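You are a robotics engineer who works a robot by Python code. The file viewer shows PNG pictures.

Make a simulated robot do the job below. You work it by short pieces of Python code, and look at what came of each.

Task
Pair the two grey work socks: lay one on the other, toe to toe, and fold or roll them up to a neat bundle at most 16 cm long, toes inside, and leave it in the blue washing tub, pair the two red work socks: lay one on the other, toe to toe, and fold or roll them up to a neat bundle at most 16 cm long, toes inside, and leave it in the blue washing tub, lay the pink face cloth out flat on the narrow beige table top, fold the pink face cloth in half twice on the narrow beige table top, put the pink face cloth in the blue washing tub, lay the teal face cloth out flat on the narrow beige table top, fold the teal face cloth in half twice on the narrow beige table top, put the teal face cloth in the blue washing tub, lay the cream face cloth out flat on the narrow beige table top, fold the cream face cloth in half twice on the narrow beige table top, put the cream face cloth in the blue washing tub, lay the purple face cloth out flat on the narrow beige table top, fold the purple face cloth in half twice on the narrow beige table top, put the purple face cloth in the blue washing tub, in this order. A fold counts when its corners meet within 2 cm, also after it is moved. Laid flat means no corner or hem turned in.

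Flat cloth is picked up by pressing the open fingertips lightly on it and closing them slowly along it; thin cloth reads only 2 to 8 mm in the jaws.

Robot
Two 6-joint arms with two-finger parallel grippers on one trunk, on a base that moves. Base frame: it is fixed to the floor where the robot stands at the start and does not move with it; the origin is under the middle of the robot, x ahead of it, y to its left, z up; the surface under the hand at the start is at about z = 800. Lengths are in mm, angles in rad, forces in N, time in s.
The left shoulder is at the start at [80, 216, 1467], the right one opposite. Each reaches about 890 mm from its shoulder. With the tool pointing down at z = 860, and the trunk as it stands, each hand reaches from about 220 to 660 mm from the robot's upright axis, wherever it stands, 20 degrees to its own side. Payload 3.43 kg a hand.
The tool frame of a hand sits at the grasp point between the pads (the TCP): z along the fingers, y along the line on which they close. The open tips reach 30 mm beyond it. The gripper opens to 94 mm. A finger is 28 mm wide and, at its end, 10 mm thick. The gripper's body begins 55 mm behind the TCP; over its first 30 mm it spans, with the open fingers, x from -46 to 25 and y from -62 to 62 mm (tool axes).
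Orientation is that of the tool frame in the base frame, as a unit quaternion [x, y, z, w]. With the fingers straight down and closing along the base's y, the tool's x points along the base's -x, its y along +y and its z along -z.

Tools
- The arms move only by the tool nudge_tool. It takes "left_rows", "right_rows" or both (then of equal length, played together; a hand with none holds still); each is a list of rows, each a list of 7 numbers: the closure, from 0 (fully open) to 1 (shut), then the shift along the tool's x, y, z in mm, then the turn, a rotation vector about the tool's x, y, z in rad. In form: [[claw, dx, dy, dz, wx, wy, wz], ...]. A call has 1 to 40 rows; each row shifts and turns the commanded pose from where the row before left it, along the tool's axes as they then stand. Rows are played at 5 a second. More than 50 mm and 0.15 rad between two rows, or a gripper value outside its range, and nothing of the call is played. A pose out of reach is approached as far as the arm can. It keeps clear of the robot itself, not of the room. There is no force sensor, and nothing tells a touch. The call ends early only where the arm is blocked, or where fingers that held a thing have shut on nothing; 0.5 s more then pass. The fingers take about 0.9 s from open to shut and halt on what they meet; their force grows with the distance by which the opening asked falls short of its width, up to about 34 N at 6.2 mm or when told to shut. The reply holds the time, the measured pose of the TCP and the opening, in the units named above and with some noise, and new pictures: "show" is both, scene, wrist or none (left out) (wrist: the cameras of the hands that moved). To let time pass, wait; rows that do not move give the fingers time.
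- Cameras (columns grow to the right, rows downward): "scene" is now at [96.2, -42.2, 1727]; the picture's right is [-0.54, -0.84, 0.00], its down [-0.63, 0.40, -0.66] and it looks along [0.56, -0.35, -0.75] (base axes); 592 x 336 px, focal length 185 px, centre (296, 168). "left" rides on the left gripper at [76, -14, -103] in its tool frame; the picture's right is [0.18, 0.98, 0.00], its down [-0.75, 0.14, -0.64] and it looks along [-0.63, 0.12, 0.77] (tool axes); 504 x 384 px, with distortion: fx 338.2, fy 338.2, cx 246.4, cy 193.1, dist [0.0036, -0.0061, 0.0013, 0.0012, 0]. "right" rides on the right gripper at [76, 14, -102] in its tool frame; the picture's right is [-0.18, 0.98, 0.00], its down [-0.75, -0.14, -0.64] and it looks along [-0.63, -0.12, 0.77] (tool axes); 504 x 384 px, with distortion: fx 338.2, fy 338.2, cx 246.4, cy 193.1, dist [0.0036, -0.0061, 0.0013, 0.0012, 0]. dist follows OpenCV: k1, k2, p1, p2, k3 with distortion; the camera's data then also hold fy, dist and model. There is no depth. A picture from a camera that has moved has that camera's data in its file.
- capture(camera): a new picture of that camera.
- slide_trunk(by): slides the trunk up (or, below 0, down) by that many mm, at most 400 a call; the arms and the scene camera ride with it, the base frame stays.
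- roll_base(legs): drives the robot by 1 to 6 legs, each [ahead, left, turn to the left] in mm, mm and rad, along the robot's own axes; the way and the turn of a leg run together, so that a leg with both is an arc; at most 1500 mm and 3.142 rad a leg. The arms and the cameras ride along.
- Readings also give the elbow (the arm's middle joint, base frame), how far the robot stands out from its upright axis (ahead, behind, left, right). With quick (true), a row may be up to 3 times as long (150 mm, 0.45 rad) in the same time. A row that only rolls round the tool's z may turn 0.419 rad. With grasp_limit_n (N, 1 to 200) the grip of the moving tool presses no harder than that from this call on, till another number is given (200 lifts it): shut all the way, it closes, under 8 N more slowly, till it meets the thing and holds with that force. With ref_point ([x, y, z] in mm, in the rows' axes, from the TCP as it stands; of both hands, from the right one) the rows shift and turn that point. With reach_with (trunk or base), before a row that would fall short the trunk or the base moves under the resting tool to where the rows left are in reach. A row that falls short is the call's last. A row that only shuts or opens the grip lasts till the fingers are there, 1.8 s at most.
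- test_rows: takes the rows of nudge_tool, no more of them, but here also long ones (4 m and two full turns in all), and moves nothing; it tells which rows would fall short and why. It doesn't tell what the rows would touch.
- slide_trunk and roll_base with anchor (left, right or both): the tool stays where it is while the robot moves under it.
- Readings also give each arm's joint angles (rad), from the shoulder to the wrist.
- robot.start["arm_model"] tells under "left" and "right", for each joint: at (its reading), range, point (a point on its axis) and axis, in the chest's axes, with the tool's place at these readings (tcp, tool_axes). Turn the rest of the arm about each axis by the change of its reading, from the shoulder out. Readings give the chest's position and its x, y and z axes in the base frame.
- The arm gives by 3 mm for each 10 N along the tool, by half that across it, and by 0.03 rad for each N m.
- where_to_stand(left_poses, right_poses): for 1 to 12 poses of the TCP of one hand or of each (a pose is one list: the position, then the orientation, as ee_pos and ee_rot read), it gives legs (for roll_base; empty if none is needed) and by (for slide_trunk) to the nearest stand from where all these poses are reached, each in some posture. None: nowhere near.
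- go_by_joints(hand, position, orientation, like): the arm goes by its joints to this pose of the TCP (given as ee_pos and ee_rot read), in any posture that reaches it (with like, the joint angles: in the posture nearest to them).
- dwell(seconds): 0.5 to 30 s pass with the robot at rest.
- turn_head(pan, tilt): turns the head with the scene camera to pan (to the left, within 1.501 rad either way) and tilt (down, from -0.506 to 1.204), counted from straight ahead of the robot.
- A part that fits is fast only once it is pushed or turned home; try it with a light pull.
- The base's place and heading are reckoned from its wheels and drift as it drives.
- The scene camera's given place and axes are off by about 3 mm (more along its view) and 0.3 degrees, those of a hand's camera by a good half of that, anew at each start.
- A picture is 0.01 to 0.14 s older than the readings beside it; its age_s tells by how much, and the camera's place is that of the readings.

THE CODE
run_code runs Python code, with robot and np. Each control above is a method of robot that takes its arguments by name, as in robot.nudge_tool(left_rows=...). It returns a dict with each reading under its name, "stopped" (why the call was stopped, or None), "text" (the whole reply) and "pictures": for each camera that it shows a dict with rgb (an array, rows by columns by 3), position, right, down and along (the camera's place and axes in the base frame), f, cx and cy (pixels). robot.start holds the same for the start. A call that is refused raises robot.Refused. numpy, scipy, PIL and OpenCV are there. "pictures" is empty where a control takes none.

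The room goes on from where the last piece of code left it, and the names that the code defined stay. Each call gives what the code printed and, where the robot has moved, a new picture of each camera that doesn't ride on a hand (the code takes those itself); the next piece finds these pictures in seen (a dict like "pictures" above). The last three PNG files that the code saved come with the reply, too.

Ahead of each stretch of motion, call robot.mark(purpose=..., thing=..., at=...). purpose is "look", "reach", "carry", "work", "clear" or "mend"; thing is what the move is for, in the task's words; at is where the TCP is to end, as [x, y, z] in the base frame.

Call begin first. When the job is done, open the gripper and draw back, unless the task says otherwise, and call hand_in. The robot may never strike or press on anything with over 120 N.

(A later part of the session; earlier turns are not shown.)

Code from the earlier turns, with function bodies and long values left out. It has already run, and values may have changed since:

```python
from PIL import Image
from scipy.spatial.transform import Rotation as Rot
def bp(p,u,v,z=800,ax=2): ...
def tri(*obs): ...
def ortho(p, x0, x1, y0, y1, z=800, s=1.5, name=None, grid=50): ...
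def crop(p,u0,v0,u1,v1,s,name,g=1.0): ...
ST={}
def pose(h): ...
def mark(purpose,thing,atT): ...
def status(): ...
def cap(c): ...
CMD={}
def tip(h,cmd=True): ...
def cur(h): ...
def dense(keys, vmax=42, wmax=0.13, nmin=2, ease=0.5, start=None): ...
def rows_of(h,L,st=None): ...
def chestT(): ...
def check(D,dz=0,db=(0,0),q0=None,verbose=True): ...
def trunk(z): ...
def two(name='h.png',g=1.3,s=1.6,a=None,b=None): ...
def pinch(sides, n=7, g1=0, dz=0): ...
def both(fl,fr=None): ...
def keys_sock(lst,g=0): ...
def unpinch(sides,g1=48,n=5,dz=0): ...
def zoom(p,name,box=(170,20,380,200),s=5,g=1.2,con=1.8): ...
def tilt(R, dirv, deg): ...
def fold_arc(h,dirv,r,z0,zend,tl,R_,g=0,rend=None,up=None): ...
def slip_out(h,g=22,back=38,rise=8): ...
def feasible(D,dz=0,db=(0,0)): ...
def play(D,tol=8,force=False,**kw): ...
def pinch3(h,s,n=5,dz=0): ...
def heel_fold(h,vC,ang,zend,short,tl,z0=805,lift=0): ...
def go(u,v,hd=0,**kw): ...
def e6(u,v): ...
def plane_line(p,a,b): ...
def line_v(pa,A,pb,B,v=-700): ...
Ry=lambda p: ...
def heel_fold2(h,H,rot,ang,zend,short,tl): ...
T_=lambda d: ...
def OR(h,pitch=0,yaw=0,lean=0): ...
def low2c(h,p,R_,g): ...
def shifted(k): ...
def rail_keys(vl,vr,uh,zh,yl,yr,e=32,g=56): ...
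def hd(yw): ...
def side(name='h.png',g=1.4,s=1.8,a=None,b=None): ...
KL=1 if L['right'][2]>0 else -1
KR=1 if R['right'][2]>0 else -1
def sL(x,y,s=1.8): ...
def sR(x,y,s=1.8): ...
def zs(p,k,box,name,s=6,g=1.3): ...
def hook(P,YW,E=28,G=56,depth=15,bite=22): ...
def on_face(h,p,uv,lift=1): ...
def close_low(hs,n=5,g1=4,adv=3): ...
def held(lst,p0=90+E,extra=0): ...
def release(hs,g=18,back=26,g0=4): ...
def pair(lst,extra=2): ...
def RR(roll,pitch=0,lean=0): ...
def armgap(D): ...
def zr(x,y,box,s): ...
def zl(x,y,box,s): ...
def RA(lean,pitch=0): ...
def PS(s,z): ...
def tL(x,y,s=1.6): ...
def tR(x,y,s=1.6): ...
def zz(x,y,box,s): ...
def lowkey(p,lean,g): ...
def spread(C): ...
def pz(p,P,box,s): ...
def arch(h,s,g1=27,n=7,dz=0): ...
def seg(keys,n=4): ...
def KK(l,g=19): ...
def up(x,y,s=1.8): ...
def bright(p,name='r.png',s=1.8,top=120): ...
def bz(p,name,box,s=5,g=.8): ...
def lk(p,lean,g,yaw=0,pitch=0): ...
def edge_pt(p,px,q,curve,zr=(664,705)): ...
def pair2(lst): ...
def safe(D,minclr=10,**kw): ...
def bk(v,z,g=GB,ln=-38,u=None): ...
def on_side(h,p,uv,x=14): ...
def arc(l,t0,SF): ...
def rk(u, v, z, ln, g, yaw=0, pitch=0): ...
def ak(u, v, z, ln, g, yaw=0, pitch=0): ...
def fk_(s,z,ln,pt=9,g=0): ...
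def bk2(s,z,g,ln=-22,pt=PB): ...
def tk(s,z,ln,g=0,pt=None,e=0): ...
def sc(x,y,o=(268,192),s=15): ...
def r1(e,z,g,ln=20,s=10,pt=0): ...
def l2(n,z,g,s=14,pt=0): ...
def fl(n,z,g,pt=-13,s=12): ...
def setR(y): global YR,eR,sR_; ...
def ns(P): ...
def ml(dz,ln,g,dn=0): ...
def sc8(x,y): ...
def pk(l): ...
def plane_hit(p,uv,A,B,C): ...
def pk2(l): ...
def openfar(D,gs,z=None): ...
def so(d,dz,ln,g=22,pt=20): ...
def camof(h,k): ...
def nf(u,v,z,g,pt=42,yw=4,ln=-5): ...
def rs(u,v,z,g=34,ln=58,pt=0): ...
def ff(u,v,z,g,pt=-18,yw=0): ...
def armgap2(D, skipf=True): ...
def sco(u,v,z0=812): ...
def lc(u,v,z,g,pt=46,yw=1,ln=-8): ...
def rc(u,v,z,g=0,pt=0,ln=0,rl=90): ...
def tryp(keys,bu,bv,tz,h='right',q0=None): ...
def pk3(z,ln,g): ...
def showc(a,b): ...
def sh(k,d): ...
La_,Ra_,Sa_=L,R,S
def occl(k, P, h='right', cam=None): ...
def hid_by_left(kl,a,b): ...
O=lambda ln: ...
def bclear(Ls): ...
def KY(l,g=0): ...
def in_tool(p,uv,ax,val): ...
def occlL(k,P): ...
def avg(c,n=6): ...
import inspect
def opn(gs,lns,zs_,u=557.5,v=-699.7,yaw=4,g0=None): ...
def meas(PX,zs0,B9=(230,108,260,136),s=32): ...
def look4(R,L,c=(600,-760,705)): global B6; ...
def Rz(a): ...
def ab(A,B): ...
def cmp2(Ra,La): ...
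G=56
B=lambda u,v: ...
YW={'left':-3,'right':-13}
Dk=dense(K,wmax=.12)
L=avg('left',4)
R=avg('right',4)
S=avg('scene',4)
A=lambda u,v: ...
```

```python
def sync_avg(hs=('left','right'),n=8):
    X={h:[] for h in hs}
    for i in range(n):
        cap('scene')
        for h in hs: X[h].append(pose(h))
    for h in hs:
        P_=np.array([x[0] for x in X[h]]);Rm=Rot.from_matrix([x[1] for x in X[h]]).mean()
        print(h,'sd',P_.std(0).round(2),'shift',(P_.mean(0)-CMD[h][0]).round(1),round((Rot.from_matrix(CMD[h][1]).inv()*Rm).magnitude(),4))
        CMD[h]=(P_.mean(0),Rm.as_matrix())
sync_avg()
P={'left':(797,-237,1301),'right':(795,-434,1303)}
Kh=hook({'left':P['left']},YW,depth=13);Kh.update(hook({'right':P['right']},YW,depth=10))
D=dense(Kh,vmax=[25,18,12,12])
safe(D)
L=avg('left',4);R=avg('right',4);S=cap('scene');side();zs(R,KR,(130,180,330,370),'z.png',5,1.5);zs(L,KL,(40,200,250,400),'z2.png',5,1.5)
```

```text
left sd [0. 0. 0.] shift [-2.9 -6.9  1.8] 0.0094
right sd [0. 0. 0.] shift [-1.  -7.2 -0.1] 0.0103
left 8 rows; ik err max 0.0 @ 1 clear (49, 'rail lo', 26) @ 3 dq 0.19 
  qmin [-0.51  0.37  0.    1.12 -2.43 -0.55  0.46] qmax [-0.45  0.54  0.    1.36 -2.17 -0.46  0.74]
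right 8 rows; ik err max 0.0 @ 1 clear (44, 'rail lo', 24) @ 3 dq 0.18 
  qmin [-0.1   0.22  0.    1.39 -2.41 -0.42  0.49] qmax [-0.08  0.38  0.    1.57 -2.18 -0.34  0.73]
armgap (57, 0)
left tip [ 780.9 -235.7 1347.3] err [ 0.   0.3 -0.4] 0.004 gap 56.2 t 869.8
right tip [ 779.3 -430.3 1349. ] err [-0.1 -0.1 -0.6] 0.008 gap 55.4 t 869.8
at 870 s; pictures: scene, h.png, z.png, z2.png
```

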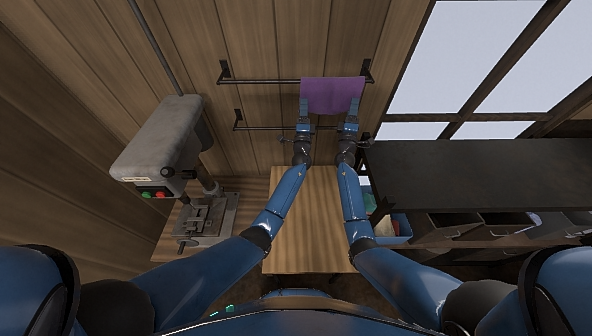

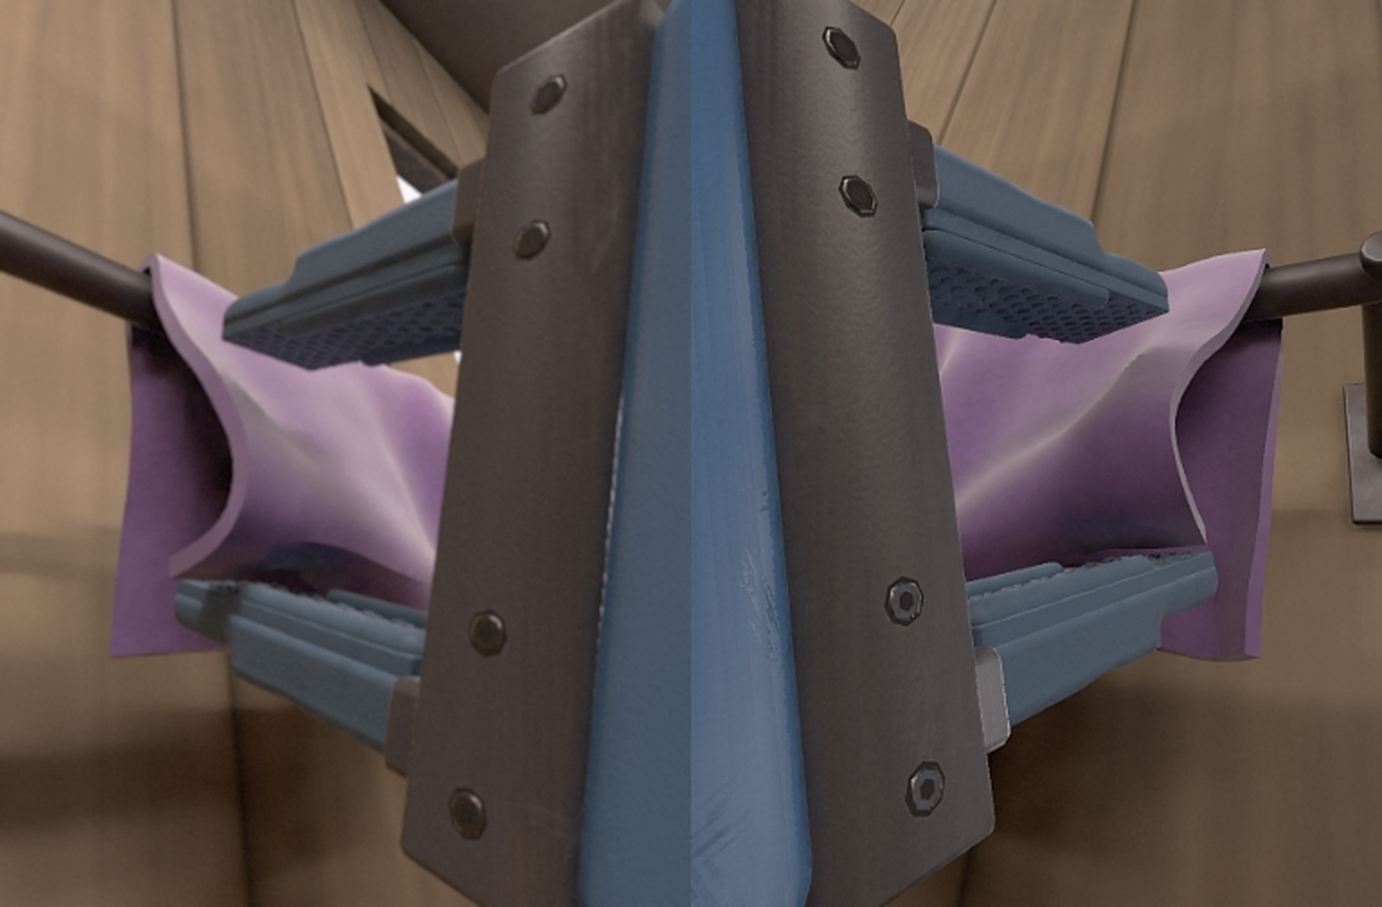

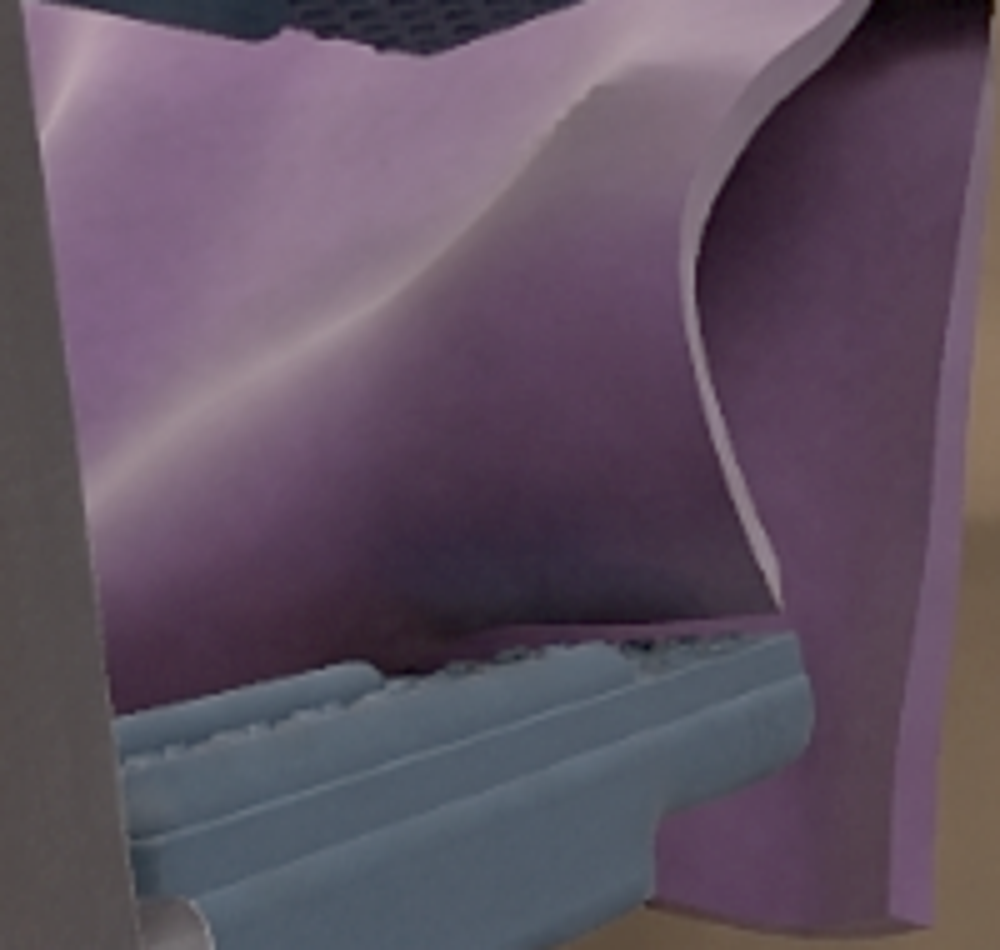

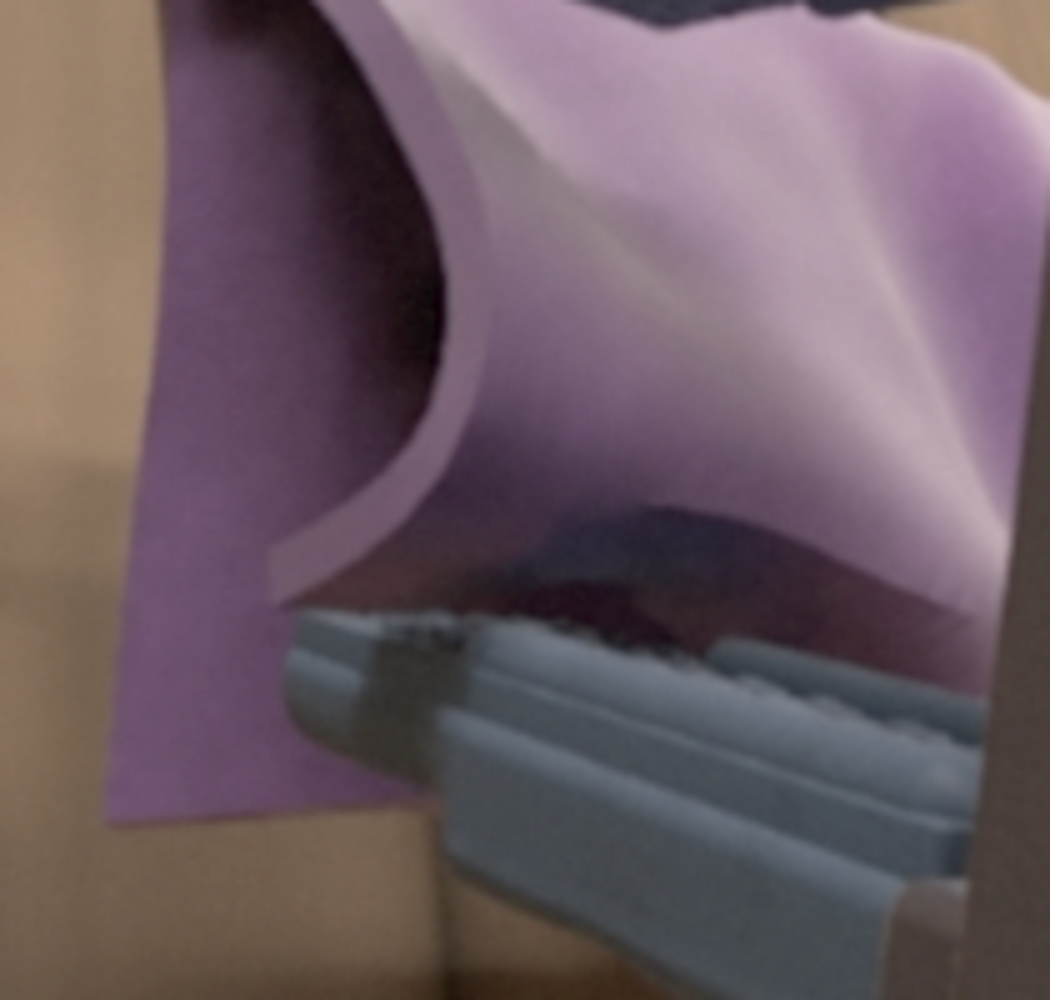

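```python
D=dense({h:[(tip(h)+(-30,0,-4),CMD[h][1],G)] for h in YW},vmax=12);safe(D)
L=avg('left',4);R=avg('right',4);S=cap('scene');side();zs(R,KR,(130,180,330,370),'z.png',5,1.5);zs(L,KL,(40,200,250,400),'z2.png',5,1.5)
```

```text
left 4 rows; ik err max 0.0 @ 3 clear (78, 'rail lo', 26) @ 0 dq 0.04 
  qmin [-0.49  0.41  0.    1.32 -2.24 -0.46  0.43] qmax [-0.46  0.48  0.    1.41 -2.17 -0.46  0.52]
right 4 rows; ik err max 0.0 @ 3 clear (71, 'rail lo', 24) @ 0 dq 0.04 
  qmin [-0.09  0.27  0.    1.55 -2.17 -0.34  0.41] qmax [-0.09  0.34  0.    1.64 -2.11 -0.33  0.47]
armgap (64, 2)
left tip [ 750.2 -235.5 1344.1] err [-0.7  0.5  0.4] 0.006 gap 56.2 t 871.0
right tip [ 749.1 -430.3 1345.5] err [-0.2 -0.1 -0.1] 0.008 gap 55.4 t 871.0
at 871 s; pictures: scene, h.png, z.png, z2.png
```

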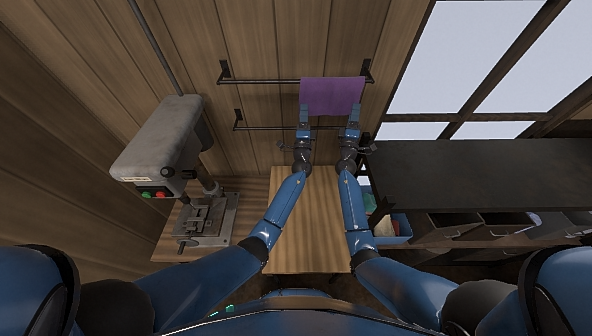

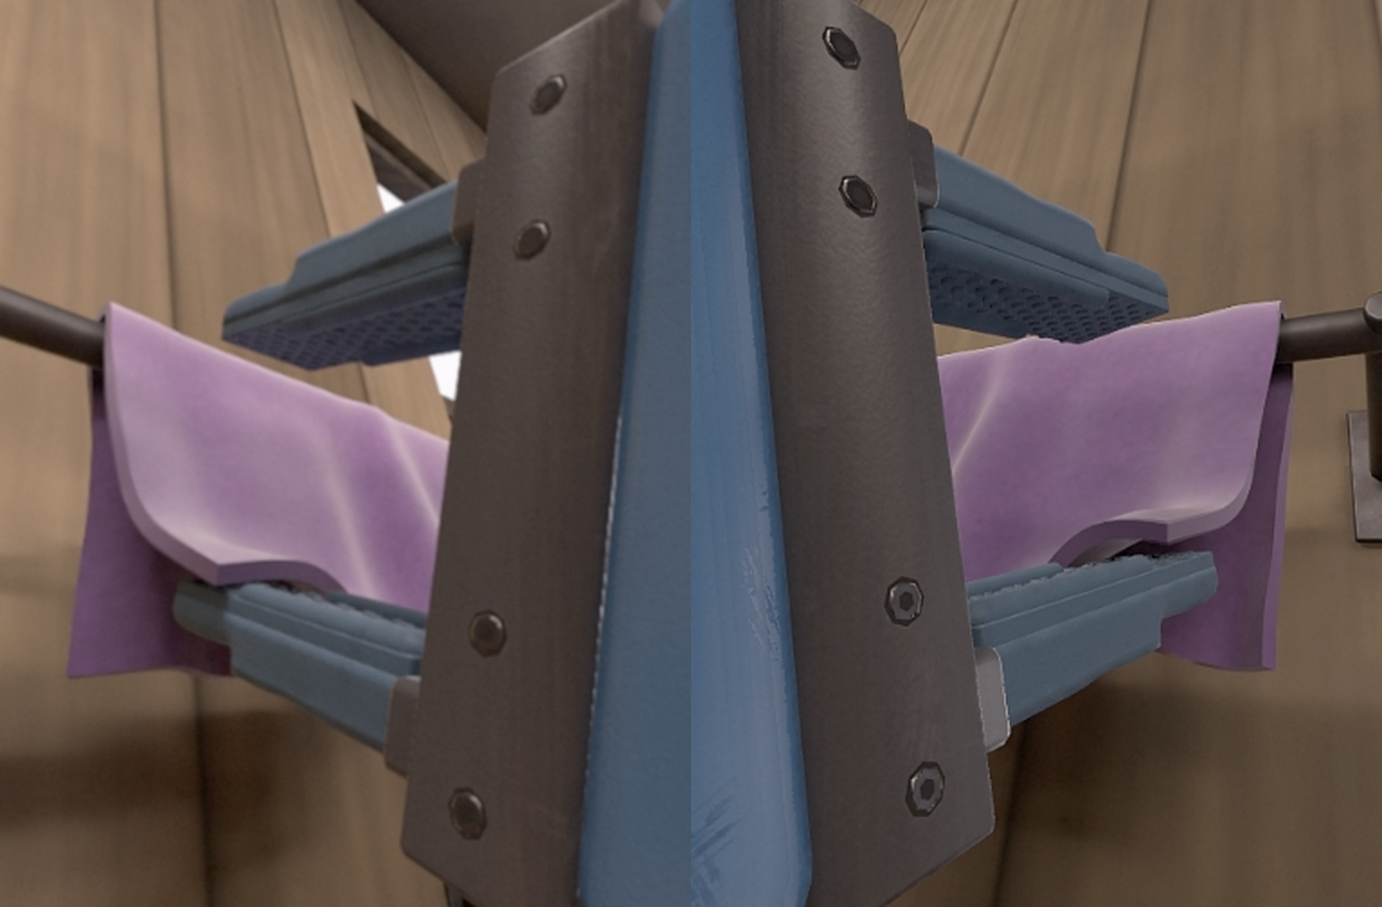

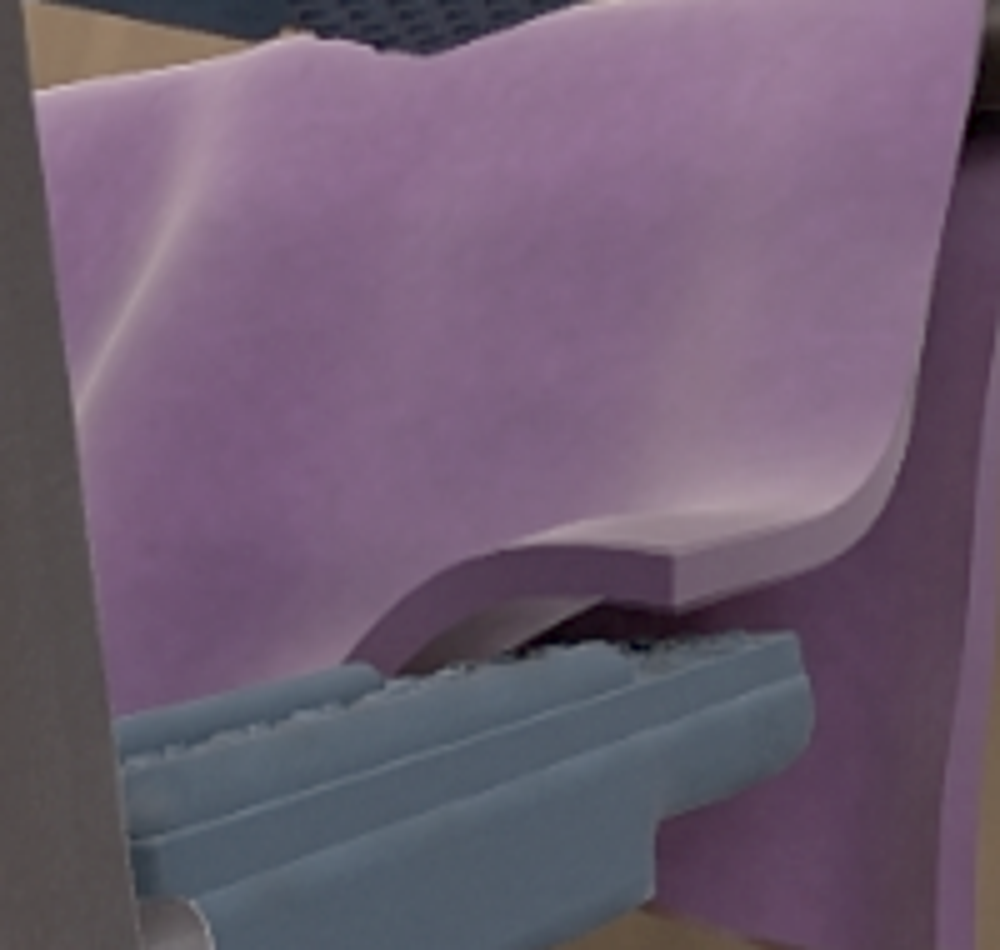

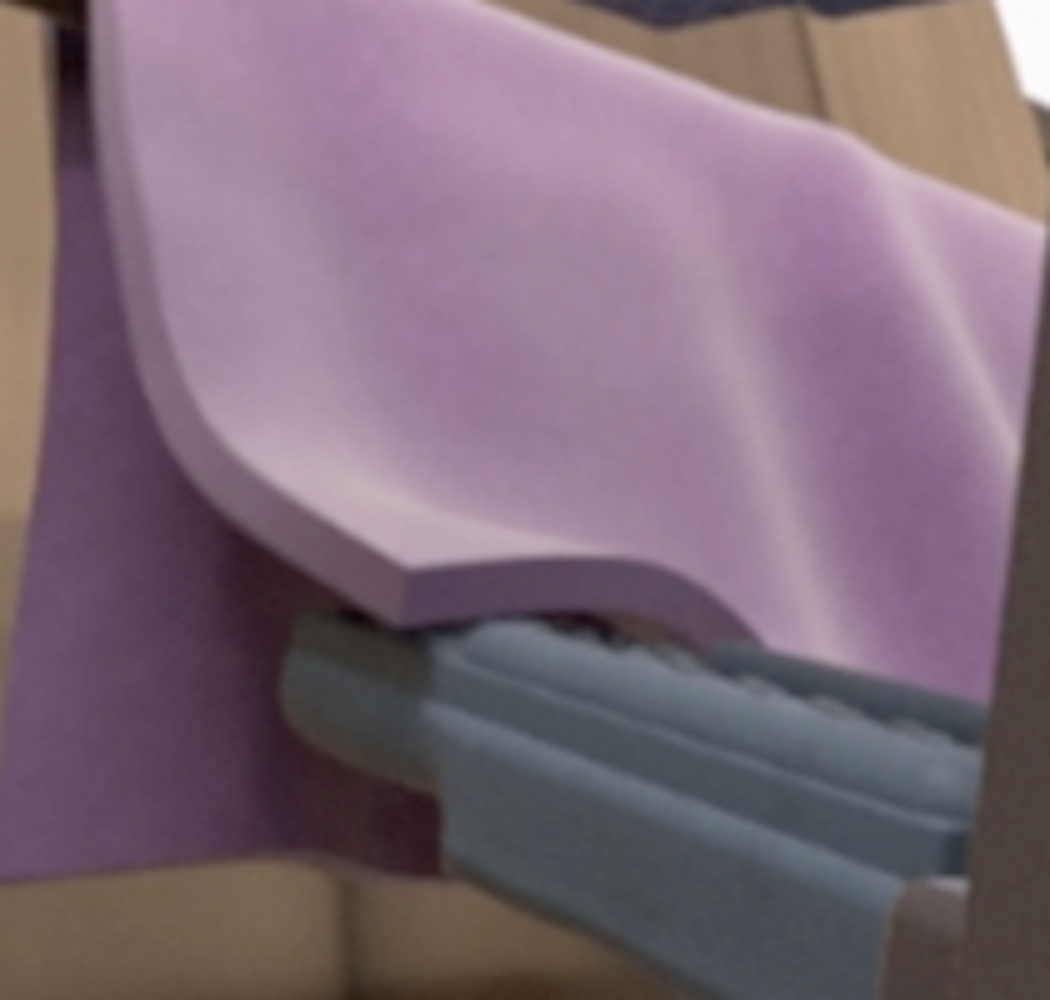

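```python
play(close_low(YW));L=cap('left');R=cap('right');side()
G0={h:cur(h) for h in YW};mid0=(G0['left'][0]+G0['right'][0])/2;span=np.linalg.norm(G0['left'][0]-G0['right'][0]);v0=mid0[1];print(span,v0,G0['left'][0],G0['right'][0])
vc=-212
D1=dense(held([(690,v0+8,1320,105),(622,v0+24,1326,87),(570,v0+48,1326,68),(602,-245,1320,59),(685,vc,1296,54)],extra=4),vmax=28,wmax=.085);q=check(D1);print(armgap(D1))
print(robot.test_rows(left_rows=rows_of('left',D1['left'])[0],right_rows=rows_of('right',D1['right'])[0])['text'])
dz=1390-ST['chest position'][2]
st={h:sh(D1[h][-1],(0,0,dz)) for h in D1}
D2=dense(held([(688,vc,1110,53),(678,vc,1066,52),(645,vc,1040,50),(560,vc,958,47),(470,vc,868,44),(428,vc,827,42),(408,vc,814,42)],extra=13),vmax=[30,30,30,36,36,30,18],start=st);check(D2,dz=dz,q0=q);print(armgap(D2))
```

```text
left tip [ 765.3 -236.4 1322.6] err [-0.2  0.4  0.2] 0.01 gap 3.2 t 872.9
right tip [ 763.2 -433.2 1324.2] err [-0.6  0.4  0.1] 0.008 gap 3.6 t 872.9
196.79732012328253 -335.3211359657124 [ 765.71166769 -236.93248136 1322.17430987] [ 763.74296484 -433.70979057 1324.17430987]
left 17 rows; ik err max 0.0 @ 0 clear (99, 'rail lo', 26) @ 0 dq 0.38 
  qmin [-0.66  0.15  0.    1.39 -2.14 -1.68 -1.39] qmax [-0.27  0.45  0.    2.39 -0.17 -0.44  0.43]
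right 17 rows; ik err max 0.0 @ 0 clear (75, 'post', 13) @ 0 dq 0.5 
  qmin [-0.4   0.    0.    1.62 -2.12 -1.7  -1.52] qmax [-0.09  0.48  0.    2.52 -0.49 -0.29  0.42]
(68, 0)
every row is in reach
left 17 rows; ik err max 0.0 @ 11 clear (32, 'table', 26) @ 16 dq 0.08 
  qmin [-0.61 -0.48  0.    1.97 -0.46 -1.56 -1.39] qmax [-0.26  0.43  0.    2.09 -0.16 -0.88 -0.77]
right 17 rows; ik err max 0.0 @ 11 clear (22, 'table', 24) @ 16 dq 0.08 
  qmin [-0.81 -0.38  0.    1.89 -0.72 -1.58 -1.43] qmax [-0.37  0.45  0.    2.02 -0.49 -1.2  -0.63]
(74, 0)
at 873 s; pictures: scene, h.png
```

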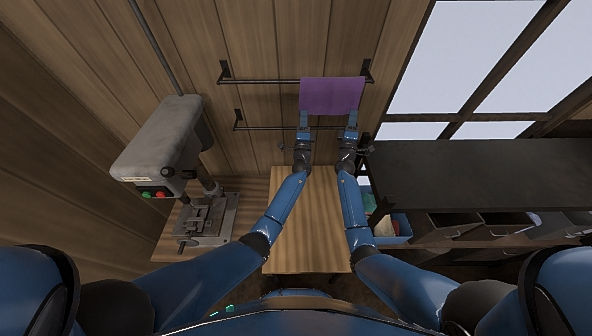

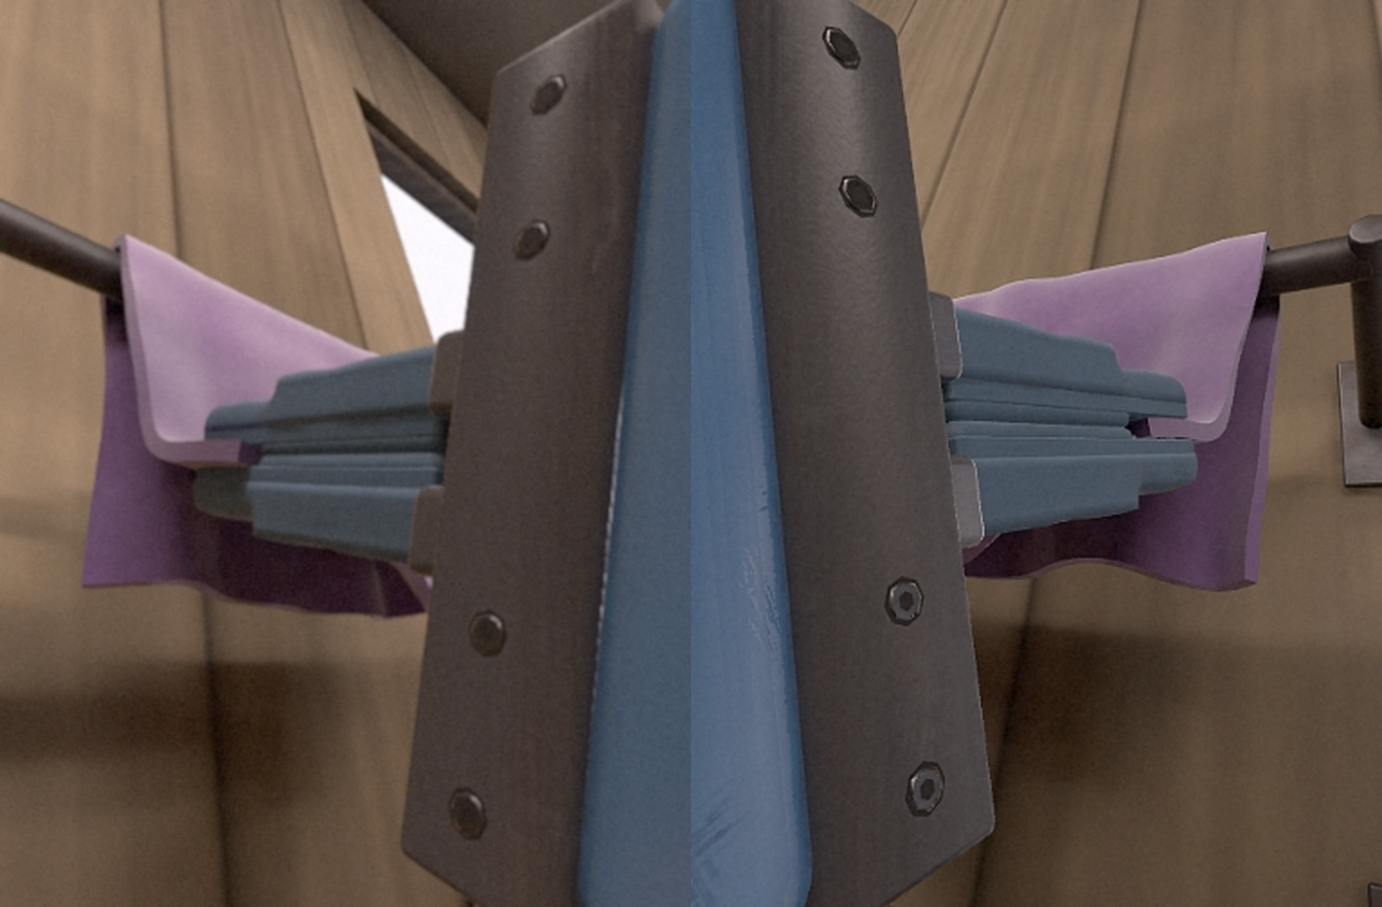

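```python
mark('carry','purple face cloth',(388,-312,836))
safe(D1);trunk(1390);L=cap('left');R=cap('right');S=avg('scene',4);side();crop(S,230,80,400,260,5,'c.png',1.3);status()
```

```text
left 17 rows; ik err max 0.0 @ 0 clear (99, 'rail lo', 26) @ 0 dq 0.38 
  qmin [-0.66  0.15  0.    1.39 -2.14 -1.68 -1.39] qmax [-0.27  0.45  0.    2.39 -0.17 -0.44  0.43]
right 17 rows; ik err max 0.0 @ 0 clear (75, 'post', 13) @ 0 dq 0.5 
  qmin [-0.4   0.    0.    1.62 -2.12 -1.7  -1.52] qmax [-0.09  0.48  0.    2.52 -0.49 -0.29  0.42]
armgap (68, 0)
left tip [ 685.7 -111.2 1294.8] err [ 0.6  0.4 -1.3] 0.007 gap 2.9 t 877.4
right tip [ 686.2 -311.2 1294.7] err [ 1.2  1.2 -1.3] 0.004 gap 3.6 t 877.4
t 879.4 base [  25. -213.] 0.003 chest z 1390.1
left [ 661.2 -109.1 1197.9] z [ 0.81 -0.05 -0.58] y [0.58 0.03 0.81] gap 2.9 q [-0.267, 0.449, 0.0, 2.075, -0.169, -1.585, -1.388] elb [ 288.  -44. 1080.]
right [ 661.7 -305.2 1197.5] z [ 0.8  -0.2  -0.57] y [-0.59 -0.11 -0.8 ] gap 3.6 q [-0.387, 0.482, 0.0, 2.0, -0.51, -1.613, -1.45] elb [ 291. -349. 1086.]
at 880 s; pictures: scene, h.png, c.png
```

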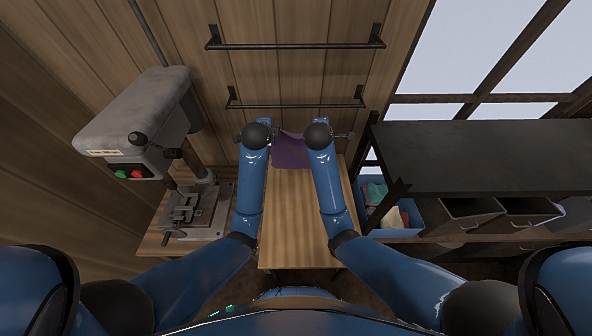

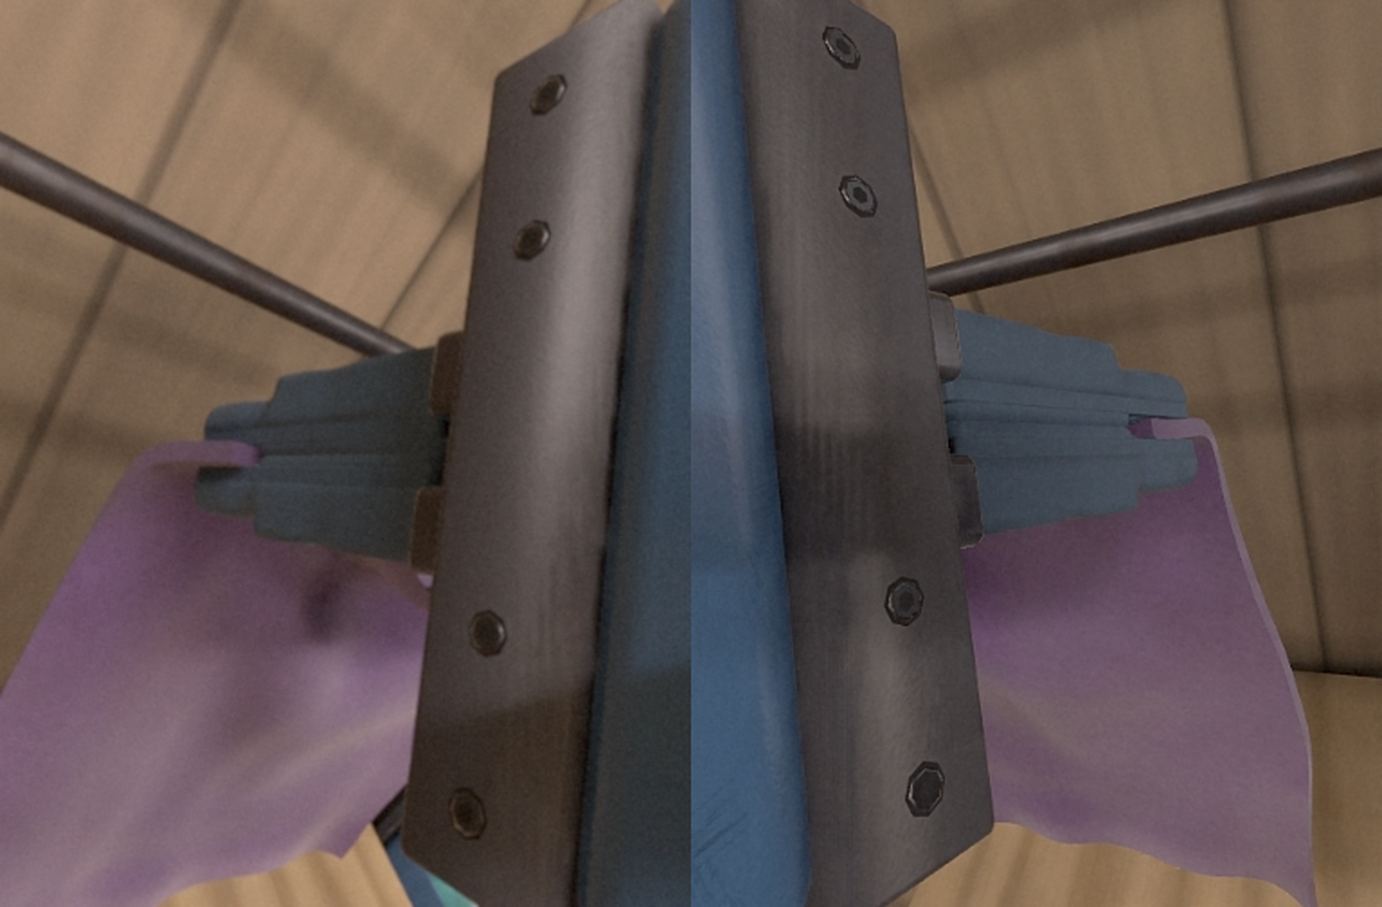

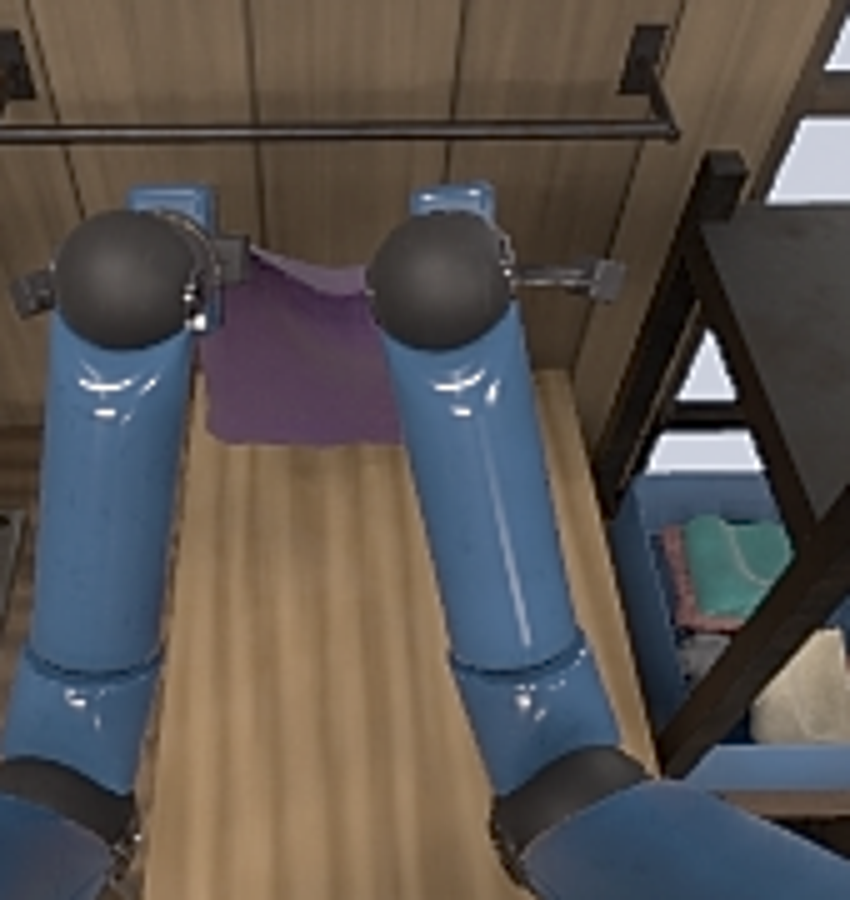

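```python
A=lambda u,v:(230+(u+.5)/5-.5,80+(v+.5)/5-.5)
for z in (895,910,925,940): print(z,bp(S,*A(225,443),z).round(),bp(S,*A(400,443),z).round(),bp(R,*sR(1030,825),z).round(),bp(L,*sL(343,856),z).round(),bp(R,*sR(1315,907),z).round())
D2=dense(held([(688,vc,1110,53),(678,vc,1066,52),(645,vc,1040,50),(560,vc,958,47),(470,vc,868,44),(428,vc,827,42),(408,vc,814,42)],extra=13),vmax=[36,28,30,36,36,30,18])
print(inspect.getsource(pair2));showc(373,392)
```

```text
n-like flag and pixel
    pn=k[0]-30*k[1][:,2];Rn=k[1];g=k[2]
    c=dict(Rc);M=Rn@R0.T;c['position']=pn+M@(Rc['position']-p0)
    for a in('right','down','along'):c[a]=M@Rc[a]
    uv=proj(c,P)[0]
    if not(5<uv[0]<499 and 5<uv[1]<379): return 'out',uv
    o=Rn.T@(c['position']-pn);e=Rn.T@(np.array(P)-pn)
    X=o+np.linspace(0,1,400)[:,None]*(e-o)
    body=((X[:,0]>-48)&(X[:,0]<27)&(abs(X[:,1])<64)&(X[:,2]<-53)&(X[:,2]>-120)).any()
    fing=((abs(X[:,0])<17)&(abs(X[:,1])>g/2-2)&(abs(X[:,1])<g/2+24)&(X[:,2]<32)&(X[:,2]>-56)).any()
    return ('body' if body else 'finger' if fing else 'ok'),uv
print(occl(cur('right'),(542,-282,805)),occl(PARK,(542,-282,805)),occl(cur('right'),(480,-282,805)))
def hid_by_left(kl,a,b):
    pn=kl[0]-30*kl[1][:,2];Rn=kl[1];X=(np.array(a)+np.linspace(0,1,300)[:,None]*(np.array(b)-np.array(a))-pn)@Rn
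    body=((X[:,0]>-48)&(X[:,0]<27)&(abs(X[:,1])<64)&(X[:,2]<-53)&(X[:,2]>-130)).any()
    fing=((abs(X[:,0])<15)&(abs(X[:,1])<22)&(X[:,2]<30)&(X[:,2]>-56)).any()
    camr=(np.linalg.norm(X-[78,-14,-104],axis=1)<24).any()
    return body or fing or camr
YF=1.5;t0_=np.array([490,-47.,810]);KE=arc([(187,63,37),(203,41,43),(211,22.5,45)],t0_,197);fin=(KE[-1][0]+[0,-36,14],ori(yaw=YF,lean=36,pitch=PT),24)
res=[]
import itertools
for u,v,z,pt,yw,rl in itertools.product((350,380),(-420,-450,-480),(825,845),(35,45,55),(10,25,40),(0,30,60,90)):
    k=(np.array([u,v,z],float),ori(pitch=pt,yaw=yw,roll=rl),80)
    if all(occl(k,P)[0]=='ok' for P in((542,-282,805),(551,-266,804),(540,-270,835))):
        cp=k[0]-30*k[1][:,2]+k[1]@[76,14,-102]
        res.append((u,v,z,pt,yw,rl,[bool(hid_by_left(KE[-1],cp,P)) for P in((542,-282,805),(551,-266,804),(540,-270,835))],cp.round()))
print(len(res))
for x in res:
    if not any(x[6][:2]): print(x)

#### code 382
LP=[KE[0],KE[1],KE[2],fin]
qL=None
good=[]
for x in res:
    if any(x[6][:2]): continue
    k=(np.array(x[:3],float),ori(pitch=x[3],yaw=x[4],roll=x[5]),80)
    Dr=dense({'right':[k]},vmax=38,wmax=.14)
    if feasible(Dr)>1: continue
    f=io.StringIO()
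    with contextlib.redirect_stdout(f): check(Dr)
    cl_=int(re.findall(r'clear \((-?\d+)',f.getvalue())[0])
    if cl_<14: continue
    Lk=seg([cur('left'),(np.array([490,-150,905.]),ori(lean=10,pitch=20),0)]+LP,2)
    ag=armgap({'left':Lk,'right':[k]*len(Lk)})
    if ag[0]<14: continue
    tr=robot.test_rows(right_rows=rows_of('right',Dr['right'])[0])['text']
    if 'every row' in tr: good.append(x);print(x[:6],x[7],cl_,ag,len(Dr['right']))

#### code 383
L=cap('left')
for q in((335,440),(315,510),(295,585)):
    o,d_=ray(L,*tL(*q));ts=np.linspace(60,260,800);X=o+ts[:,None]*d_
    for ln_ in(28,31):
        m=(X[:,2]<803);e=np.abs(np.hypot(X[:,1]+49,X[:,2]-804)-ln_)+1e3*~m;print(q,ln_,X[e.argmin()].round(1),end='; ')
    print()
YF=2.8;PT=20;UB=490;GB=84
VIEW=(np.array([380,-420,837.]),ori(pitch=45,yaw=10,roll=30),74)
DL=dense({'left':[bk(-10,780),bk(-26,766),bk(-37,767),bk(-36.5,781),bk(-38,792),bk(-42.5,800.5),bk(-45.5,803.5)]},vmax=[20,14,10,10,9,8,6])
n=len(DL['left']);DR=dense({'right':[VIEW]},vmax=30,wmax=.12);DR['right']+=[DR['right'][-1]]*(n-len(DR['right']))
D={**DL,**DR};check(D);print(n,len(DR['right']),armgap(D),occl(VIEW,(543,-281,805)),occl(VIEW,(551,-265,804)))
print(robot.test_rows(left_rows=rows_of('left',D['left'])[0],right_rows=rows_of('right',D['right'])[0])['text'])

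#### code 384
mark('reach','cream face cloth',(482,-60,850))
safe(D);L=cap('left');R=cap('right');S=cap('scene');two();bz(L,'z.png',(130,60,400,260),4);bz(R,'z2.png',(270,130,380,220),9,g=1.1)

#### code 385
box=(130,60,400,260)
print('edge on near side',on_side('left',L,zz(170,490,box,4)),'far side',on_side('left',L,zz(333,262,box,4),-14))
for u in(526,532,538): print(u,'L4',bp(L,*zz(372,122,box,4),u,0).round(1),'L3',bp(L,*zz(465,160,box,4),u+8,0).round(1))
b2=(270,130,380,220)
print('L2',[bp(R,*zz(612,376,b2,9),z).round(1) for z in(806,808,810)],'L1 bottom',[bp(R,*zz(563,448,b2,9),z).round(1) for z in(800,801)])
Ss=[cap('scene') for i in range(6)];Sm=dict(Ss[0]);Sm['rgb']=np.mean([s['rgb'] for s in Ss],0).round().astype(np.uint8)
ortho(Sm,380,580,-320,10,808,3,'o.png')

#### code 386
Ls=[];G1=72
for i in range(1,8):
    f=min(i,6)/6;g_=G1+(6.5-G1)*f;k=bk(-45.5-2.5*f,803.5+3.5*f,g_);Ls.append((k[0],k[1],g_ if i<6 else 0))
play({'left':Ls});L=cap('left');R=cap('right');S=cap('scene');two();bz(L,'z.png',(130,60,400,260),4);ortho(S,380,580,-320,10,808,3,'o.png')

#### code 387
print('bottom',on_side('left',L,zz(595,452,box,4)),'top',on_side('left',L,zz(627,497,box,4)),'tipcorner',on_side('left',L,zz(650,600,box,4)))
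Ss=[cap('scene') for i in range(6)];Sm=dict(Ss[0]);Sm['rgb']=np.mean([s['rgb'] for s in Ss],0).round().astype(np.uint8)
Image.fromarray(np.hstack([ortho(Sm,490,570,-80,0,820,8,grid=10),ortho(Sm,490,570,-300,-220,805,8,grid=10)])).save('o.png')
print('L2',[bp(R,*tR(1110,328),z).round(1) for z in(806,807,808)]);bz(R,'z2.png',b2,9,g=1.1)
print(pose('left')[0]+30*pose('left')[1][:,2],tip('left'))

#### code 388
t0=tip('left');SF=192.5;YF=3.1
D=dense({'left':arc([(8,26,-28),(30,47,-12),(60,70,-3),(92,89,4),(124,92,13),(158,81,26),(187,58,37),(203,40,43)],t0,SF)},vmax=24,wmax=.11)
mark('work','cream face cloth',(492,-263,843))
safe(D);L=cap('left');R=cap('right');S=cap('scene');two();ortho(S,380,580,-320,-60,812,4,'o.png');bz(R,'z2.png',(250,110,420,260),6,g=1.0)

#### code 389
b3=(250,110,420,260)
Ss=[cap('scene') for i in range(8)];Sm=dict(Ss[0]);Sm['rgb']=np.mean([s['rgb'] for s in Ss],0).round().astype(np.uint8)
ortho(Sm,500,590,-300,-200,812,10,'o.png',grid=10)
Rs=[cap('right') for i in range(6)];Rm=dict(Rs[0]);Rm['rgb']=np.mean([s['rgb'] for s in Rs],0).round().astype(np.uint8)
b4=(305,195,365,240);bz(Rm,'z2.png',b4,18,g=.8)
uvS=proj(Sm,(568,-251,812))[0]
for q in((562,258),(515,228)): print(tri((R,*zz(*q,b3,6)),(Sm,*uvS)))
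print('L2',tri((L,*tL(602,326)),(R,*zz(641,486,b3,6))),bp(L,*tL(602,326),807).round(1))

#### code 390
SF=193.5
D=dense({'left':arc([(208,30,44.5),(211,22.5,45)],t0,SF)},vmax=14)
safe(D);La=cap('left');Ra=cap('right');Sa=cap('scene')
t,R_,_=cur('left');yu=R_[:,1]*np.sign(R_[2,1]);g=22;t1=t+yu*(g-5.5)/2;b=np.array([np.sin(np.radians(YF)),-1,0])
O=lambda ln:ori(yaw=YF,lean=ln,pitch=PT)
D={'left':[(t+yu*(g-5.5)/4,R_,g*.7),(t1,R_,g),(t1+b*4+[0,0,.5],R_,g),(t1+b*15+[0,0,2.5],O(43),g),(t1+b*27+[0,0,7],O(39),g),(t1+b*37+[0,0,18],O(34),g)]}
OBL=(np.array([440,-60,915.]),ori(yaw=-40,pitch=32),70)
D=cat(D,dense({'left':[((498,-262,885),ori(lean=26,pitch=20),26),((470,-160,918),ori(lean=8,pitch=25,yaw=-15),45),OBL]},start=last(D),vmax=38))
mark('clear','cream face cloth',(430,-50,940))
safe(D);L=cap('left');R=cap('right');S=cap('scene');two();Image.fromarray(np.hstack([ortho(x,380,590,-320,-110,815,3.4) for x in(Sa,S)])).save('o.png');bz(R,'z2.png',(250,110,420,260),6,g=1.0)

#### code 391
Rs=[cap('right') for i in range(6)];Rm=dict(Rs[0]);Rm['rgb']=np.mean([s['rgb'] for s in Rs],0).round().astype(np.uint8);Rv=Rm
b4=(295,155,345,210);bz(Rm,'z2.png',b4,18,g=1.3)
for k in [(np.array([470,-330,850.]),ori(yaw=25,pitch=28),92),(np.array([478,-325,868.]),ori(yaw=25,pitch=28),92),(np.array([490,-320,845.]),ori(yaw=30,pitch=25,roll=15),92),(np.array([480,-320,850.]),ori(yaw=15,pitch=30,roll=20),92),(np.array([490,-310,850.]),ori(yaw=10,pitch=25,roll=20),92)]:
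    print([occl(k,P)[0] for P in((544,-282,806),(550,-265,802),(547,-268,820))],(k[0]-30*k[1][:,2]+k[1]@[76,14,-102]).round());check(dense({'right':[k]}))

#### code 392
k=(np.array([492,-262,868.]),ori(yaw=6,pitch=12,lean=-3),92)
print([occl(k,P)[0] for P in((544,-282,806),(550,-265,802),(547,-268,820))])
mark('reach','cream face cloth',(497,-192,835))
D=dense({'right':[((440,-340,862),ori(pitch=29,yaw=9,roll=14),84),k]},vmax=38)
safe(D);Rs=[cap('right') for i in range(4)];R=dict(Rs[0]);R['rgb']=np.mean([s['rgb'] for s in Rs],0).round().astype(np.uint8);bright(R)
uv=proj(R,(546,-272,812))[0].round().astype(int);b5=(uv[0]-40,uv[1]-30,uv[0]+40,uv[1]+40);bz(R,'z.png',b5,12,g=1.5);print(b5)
at 880 s; pictures: none, as the robot has not moved
```

```python
for z in (895,910,925,940): print(z,bp(S,*A(225,443),z).round(),bp(S,*A(400,443),z).round(),bp(R,*sR(1030,825),z).round(),bp(L,*sL(343,856),z).round(),bp(R,*sR(1315,907),z).round())
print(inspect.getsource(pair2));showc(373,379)
```

```text
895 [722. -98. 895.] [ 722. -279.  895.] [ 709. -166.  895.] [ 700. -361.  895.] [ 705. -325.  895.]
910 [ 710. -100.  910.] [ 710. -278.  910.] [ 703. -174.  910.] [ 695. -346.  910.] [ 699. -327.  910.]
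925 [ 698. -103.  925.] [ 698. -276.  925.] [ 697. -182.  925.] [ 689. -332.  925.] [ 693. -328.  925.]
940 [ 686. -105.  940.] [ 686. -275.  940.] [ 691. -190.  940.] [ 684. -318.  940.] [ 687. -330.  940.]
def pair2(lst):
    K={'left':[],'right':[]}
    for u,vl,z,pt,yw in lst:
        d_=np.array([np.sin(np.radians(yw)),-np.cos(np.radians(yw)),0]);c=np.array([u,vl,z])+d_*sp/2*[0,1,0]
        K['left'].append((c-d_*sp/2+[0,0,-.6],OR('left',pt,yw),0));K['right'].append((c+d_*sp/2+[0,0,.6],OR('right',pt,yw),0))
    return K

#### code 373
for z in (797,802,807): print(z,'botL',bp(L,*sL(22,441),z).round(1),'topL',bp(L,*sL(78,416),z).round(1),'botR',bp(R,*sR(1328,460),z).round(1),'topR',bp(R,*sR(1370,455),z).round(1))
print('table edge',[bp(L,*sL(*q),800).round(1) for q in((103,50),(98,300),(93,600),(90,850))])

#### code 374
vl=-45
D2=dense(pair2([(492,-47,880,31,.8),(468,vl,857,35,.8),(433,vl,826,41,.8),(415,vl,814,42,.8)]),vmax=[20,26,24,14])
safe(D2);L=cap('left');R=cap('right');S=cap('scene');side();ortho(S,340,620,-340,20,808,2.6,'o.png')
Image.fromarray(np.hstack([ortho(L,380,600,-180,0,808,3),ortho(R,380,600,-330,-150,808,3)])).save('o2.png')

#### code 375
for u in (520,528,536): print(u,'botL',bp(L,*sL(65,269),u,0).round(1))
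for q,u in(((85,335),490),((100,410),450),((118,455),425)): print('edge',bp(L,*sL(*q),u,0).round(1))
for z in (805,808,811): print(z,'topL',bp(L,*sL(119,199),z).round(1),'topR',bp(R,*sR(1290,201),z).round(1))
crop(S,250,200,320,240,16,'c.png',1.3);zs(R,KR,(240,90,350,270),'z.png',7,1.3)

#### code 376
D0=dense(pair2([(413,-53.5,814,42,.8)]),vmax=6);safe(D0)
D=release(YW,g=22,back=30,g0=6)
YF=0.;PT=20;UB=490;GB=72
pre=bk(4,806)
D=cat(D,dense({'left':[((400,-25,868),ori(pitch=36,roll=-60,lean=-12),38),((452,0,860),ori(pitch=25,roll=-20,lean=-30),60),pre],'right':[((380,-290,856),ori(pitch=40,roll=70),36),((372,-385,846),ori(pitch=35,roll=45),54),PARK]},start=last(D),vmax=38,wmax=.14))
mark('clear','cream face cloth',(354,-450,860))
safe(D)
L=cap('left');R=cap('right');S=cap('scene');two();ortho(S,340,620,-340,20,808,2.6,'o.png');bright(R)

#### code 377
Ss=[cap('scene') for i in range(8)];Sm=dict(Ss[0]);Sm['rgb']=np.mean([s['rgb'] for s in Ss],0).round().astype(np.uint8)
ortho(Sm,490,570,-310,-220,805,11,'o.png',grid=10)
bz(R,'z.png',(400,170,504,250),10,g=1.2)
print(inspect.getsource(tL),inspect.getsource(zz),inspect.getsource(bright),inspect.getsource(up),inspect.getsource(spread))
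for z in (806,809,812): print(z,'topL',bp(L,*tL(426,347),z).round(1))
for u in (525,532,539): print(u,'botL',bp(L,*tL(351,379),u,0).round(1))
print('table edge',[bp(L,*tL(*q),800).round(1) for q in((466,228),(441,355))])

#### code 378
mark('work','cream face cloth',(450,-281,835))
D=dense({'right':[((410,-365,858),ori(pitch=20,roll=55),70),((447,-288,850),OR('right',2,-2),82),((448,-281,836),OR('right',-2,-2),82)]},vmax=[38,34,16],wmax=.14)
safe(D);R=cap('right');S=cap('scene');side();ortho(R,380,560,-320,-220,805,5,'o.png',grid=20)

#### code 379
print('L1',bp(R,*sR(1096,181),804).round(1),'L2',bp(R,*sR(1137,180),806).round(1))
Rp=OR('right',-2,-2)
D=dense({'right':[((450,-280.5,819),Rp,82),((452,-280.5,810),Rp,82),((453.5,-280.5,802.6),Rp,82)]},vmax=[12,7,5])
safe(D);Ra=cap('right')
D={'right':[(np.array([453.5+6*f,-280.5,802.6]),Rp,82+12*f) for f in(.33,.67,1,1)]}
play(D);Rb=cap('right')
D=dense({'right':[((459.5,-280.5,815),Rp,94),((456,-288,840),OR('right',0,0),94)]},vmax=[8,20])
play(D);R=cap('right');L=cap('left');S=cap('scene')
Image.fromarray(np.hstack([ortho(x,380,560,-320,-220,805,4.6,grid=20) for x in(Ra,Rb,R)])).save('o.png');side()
at 880 s; pictures: none, as the robot has not moved
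```

```python
D2=dense(held([(688,vc,1100,53),(678,vc,1056,52),(645,vc,1030,50),(560,vc,952,47),(470,vc,866,44),(428,vc,827,42),(408,vc,814,42)],extra=12),vmax=[36,28,30,36,36,30,18])
safe(D2);L=cap('left');R=cap('right');S=avg('scene',4);side();ortho(S,330,760,-420,-20,804,2.4,'o.png');
```

```text
left 17 rows; ik err max 0.0 @ 11 clear (32, 'table', 26) @ 16 dq 0.09 
  qmin [-0.61 -0.48  0.    1.95 -0.46 -1.54 -1.38] qmax [-0.26  0.42  0.    2.08 -0.16 -0.88 -0.77]
right 17 rows; ik err max 0.0 @ 11 clear (22, 'table', 24) @ 16 dq 0.08 
  qmin [-0.81 -0.38  0.    1.88 -0.72 -1.57 -1.43] qmax [-0.37  0.45  0.    2.   -0.5  -1.2  -0.63]
armgap (73, 0)
left tip [ 407.6 -107.1  814. ] err [-0.4  0.6  0. ] 0.004 gap 2.9 t 885.8
right tip [ 407.4 -317.5  813.8] err [-0.5 -1.  -0.2] 0.006 gap 3.6 t 885.8
at 886 s; pictures: scene, h.png, o.png
```

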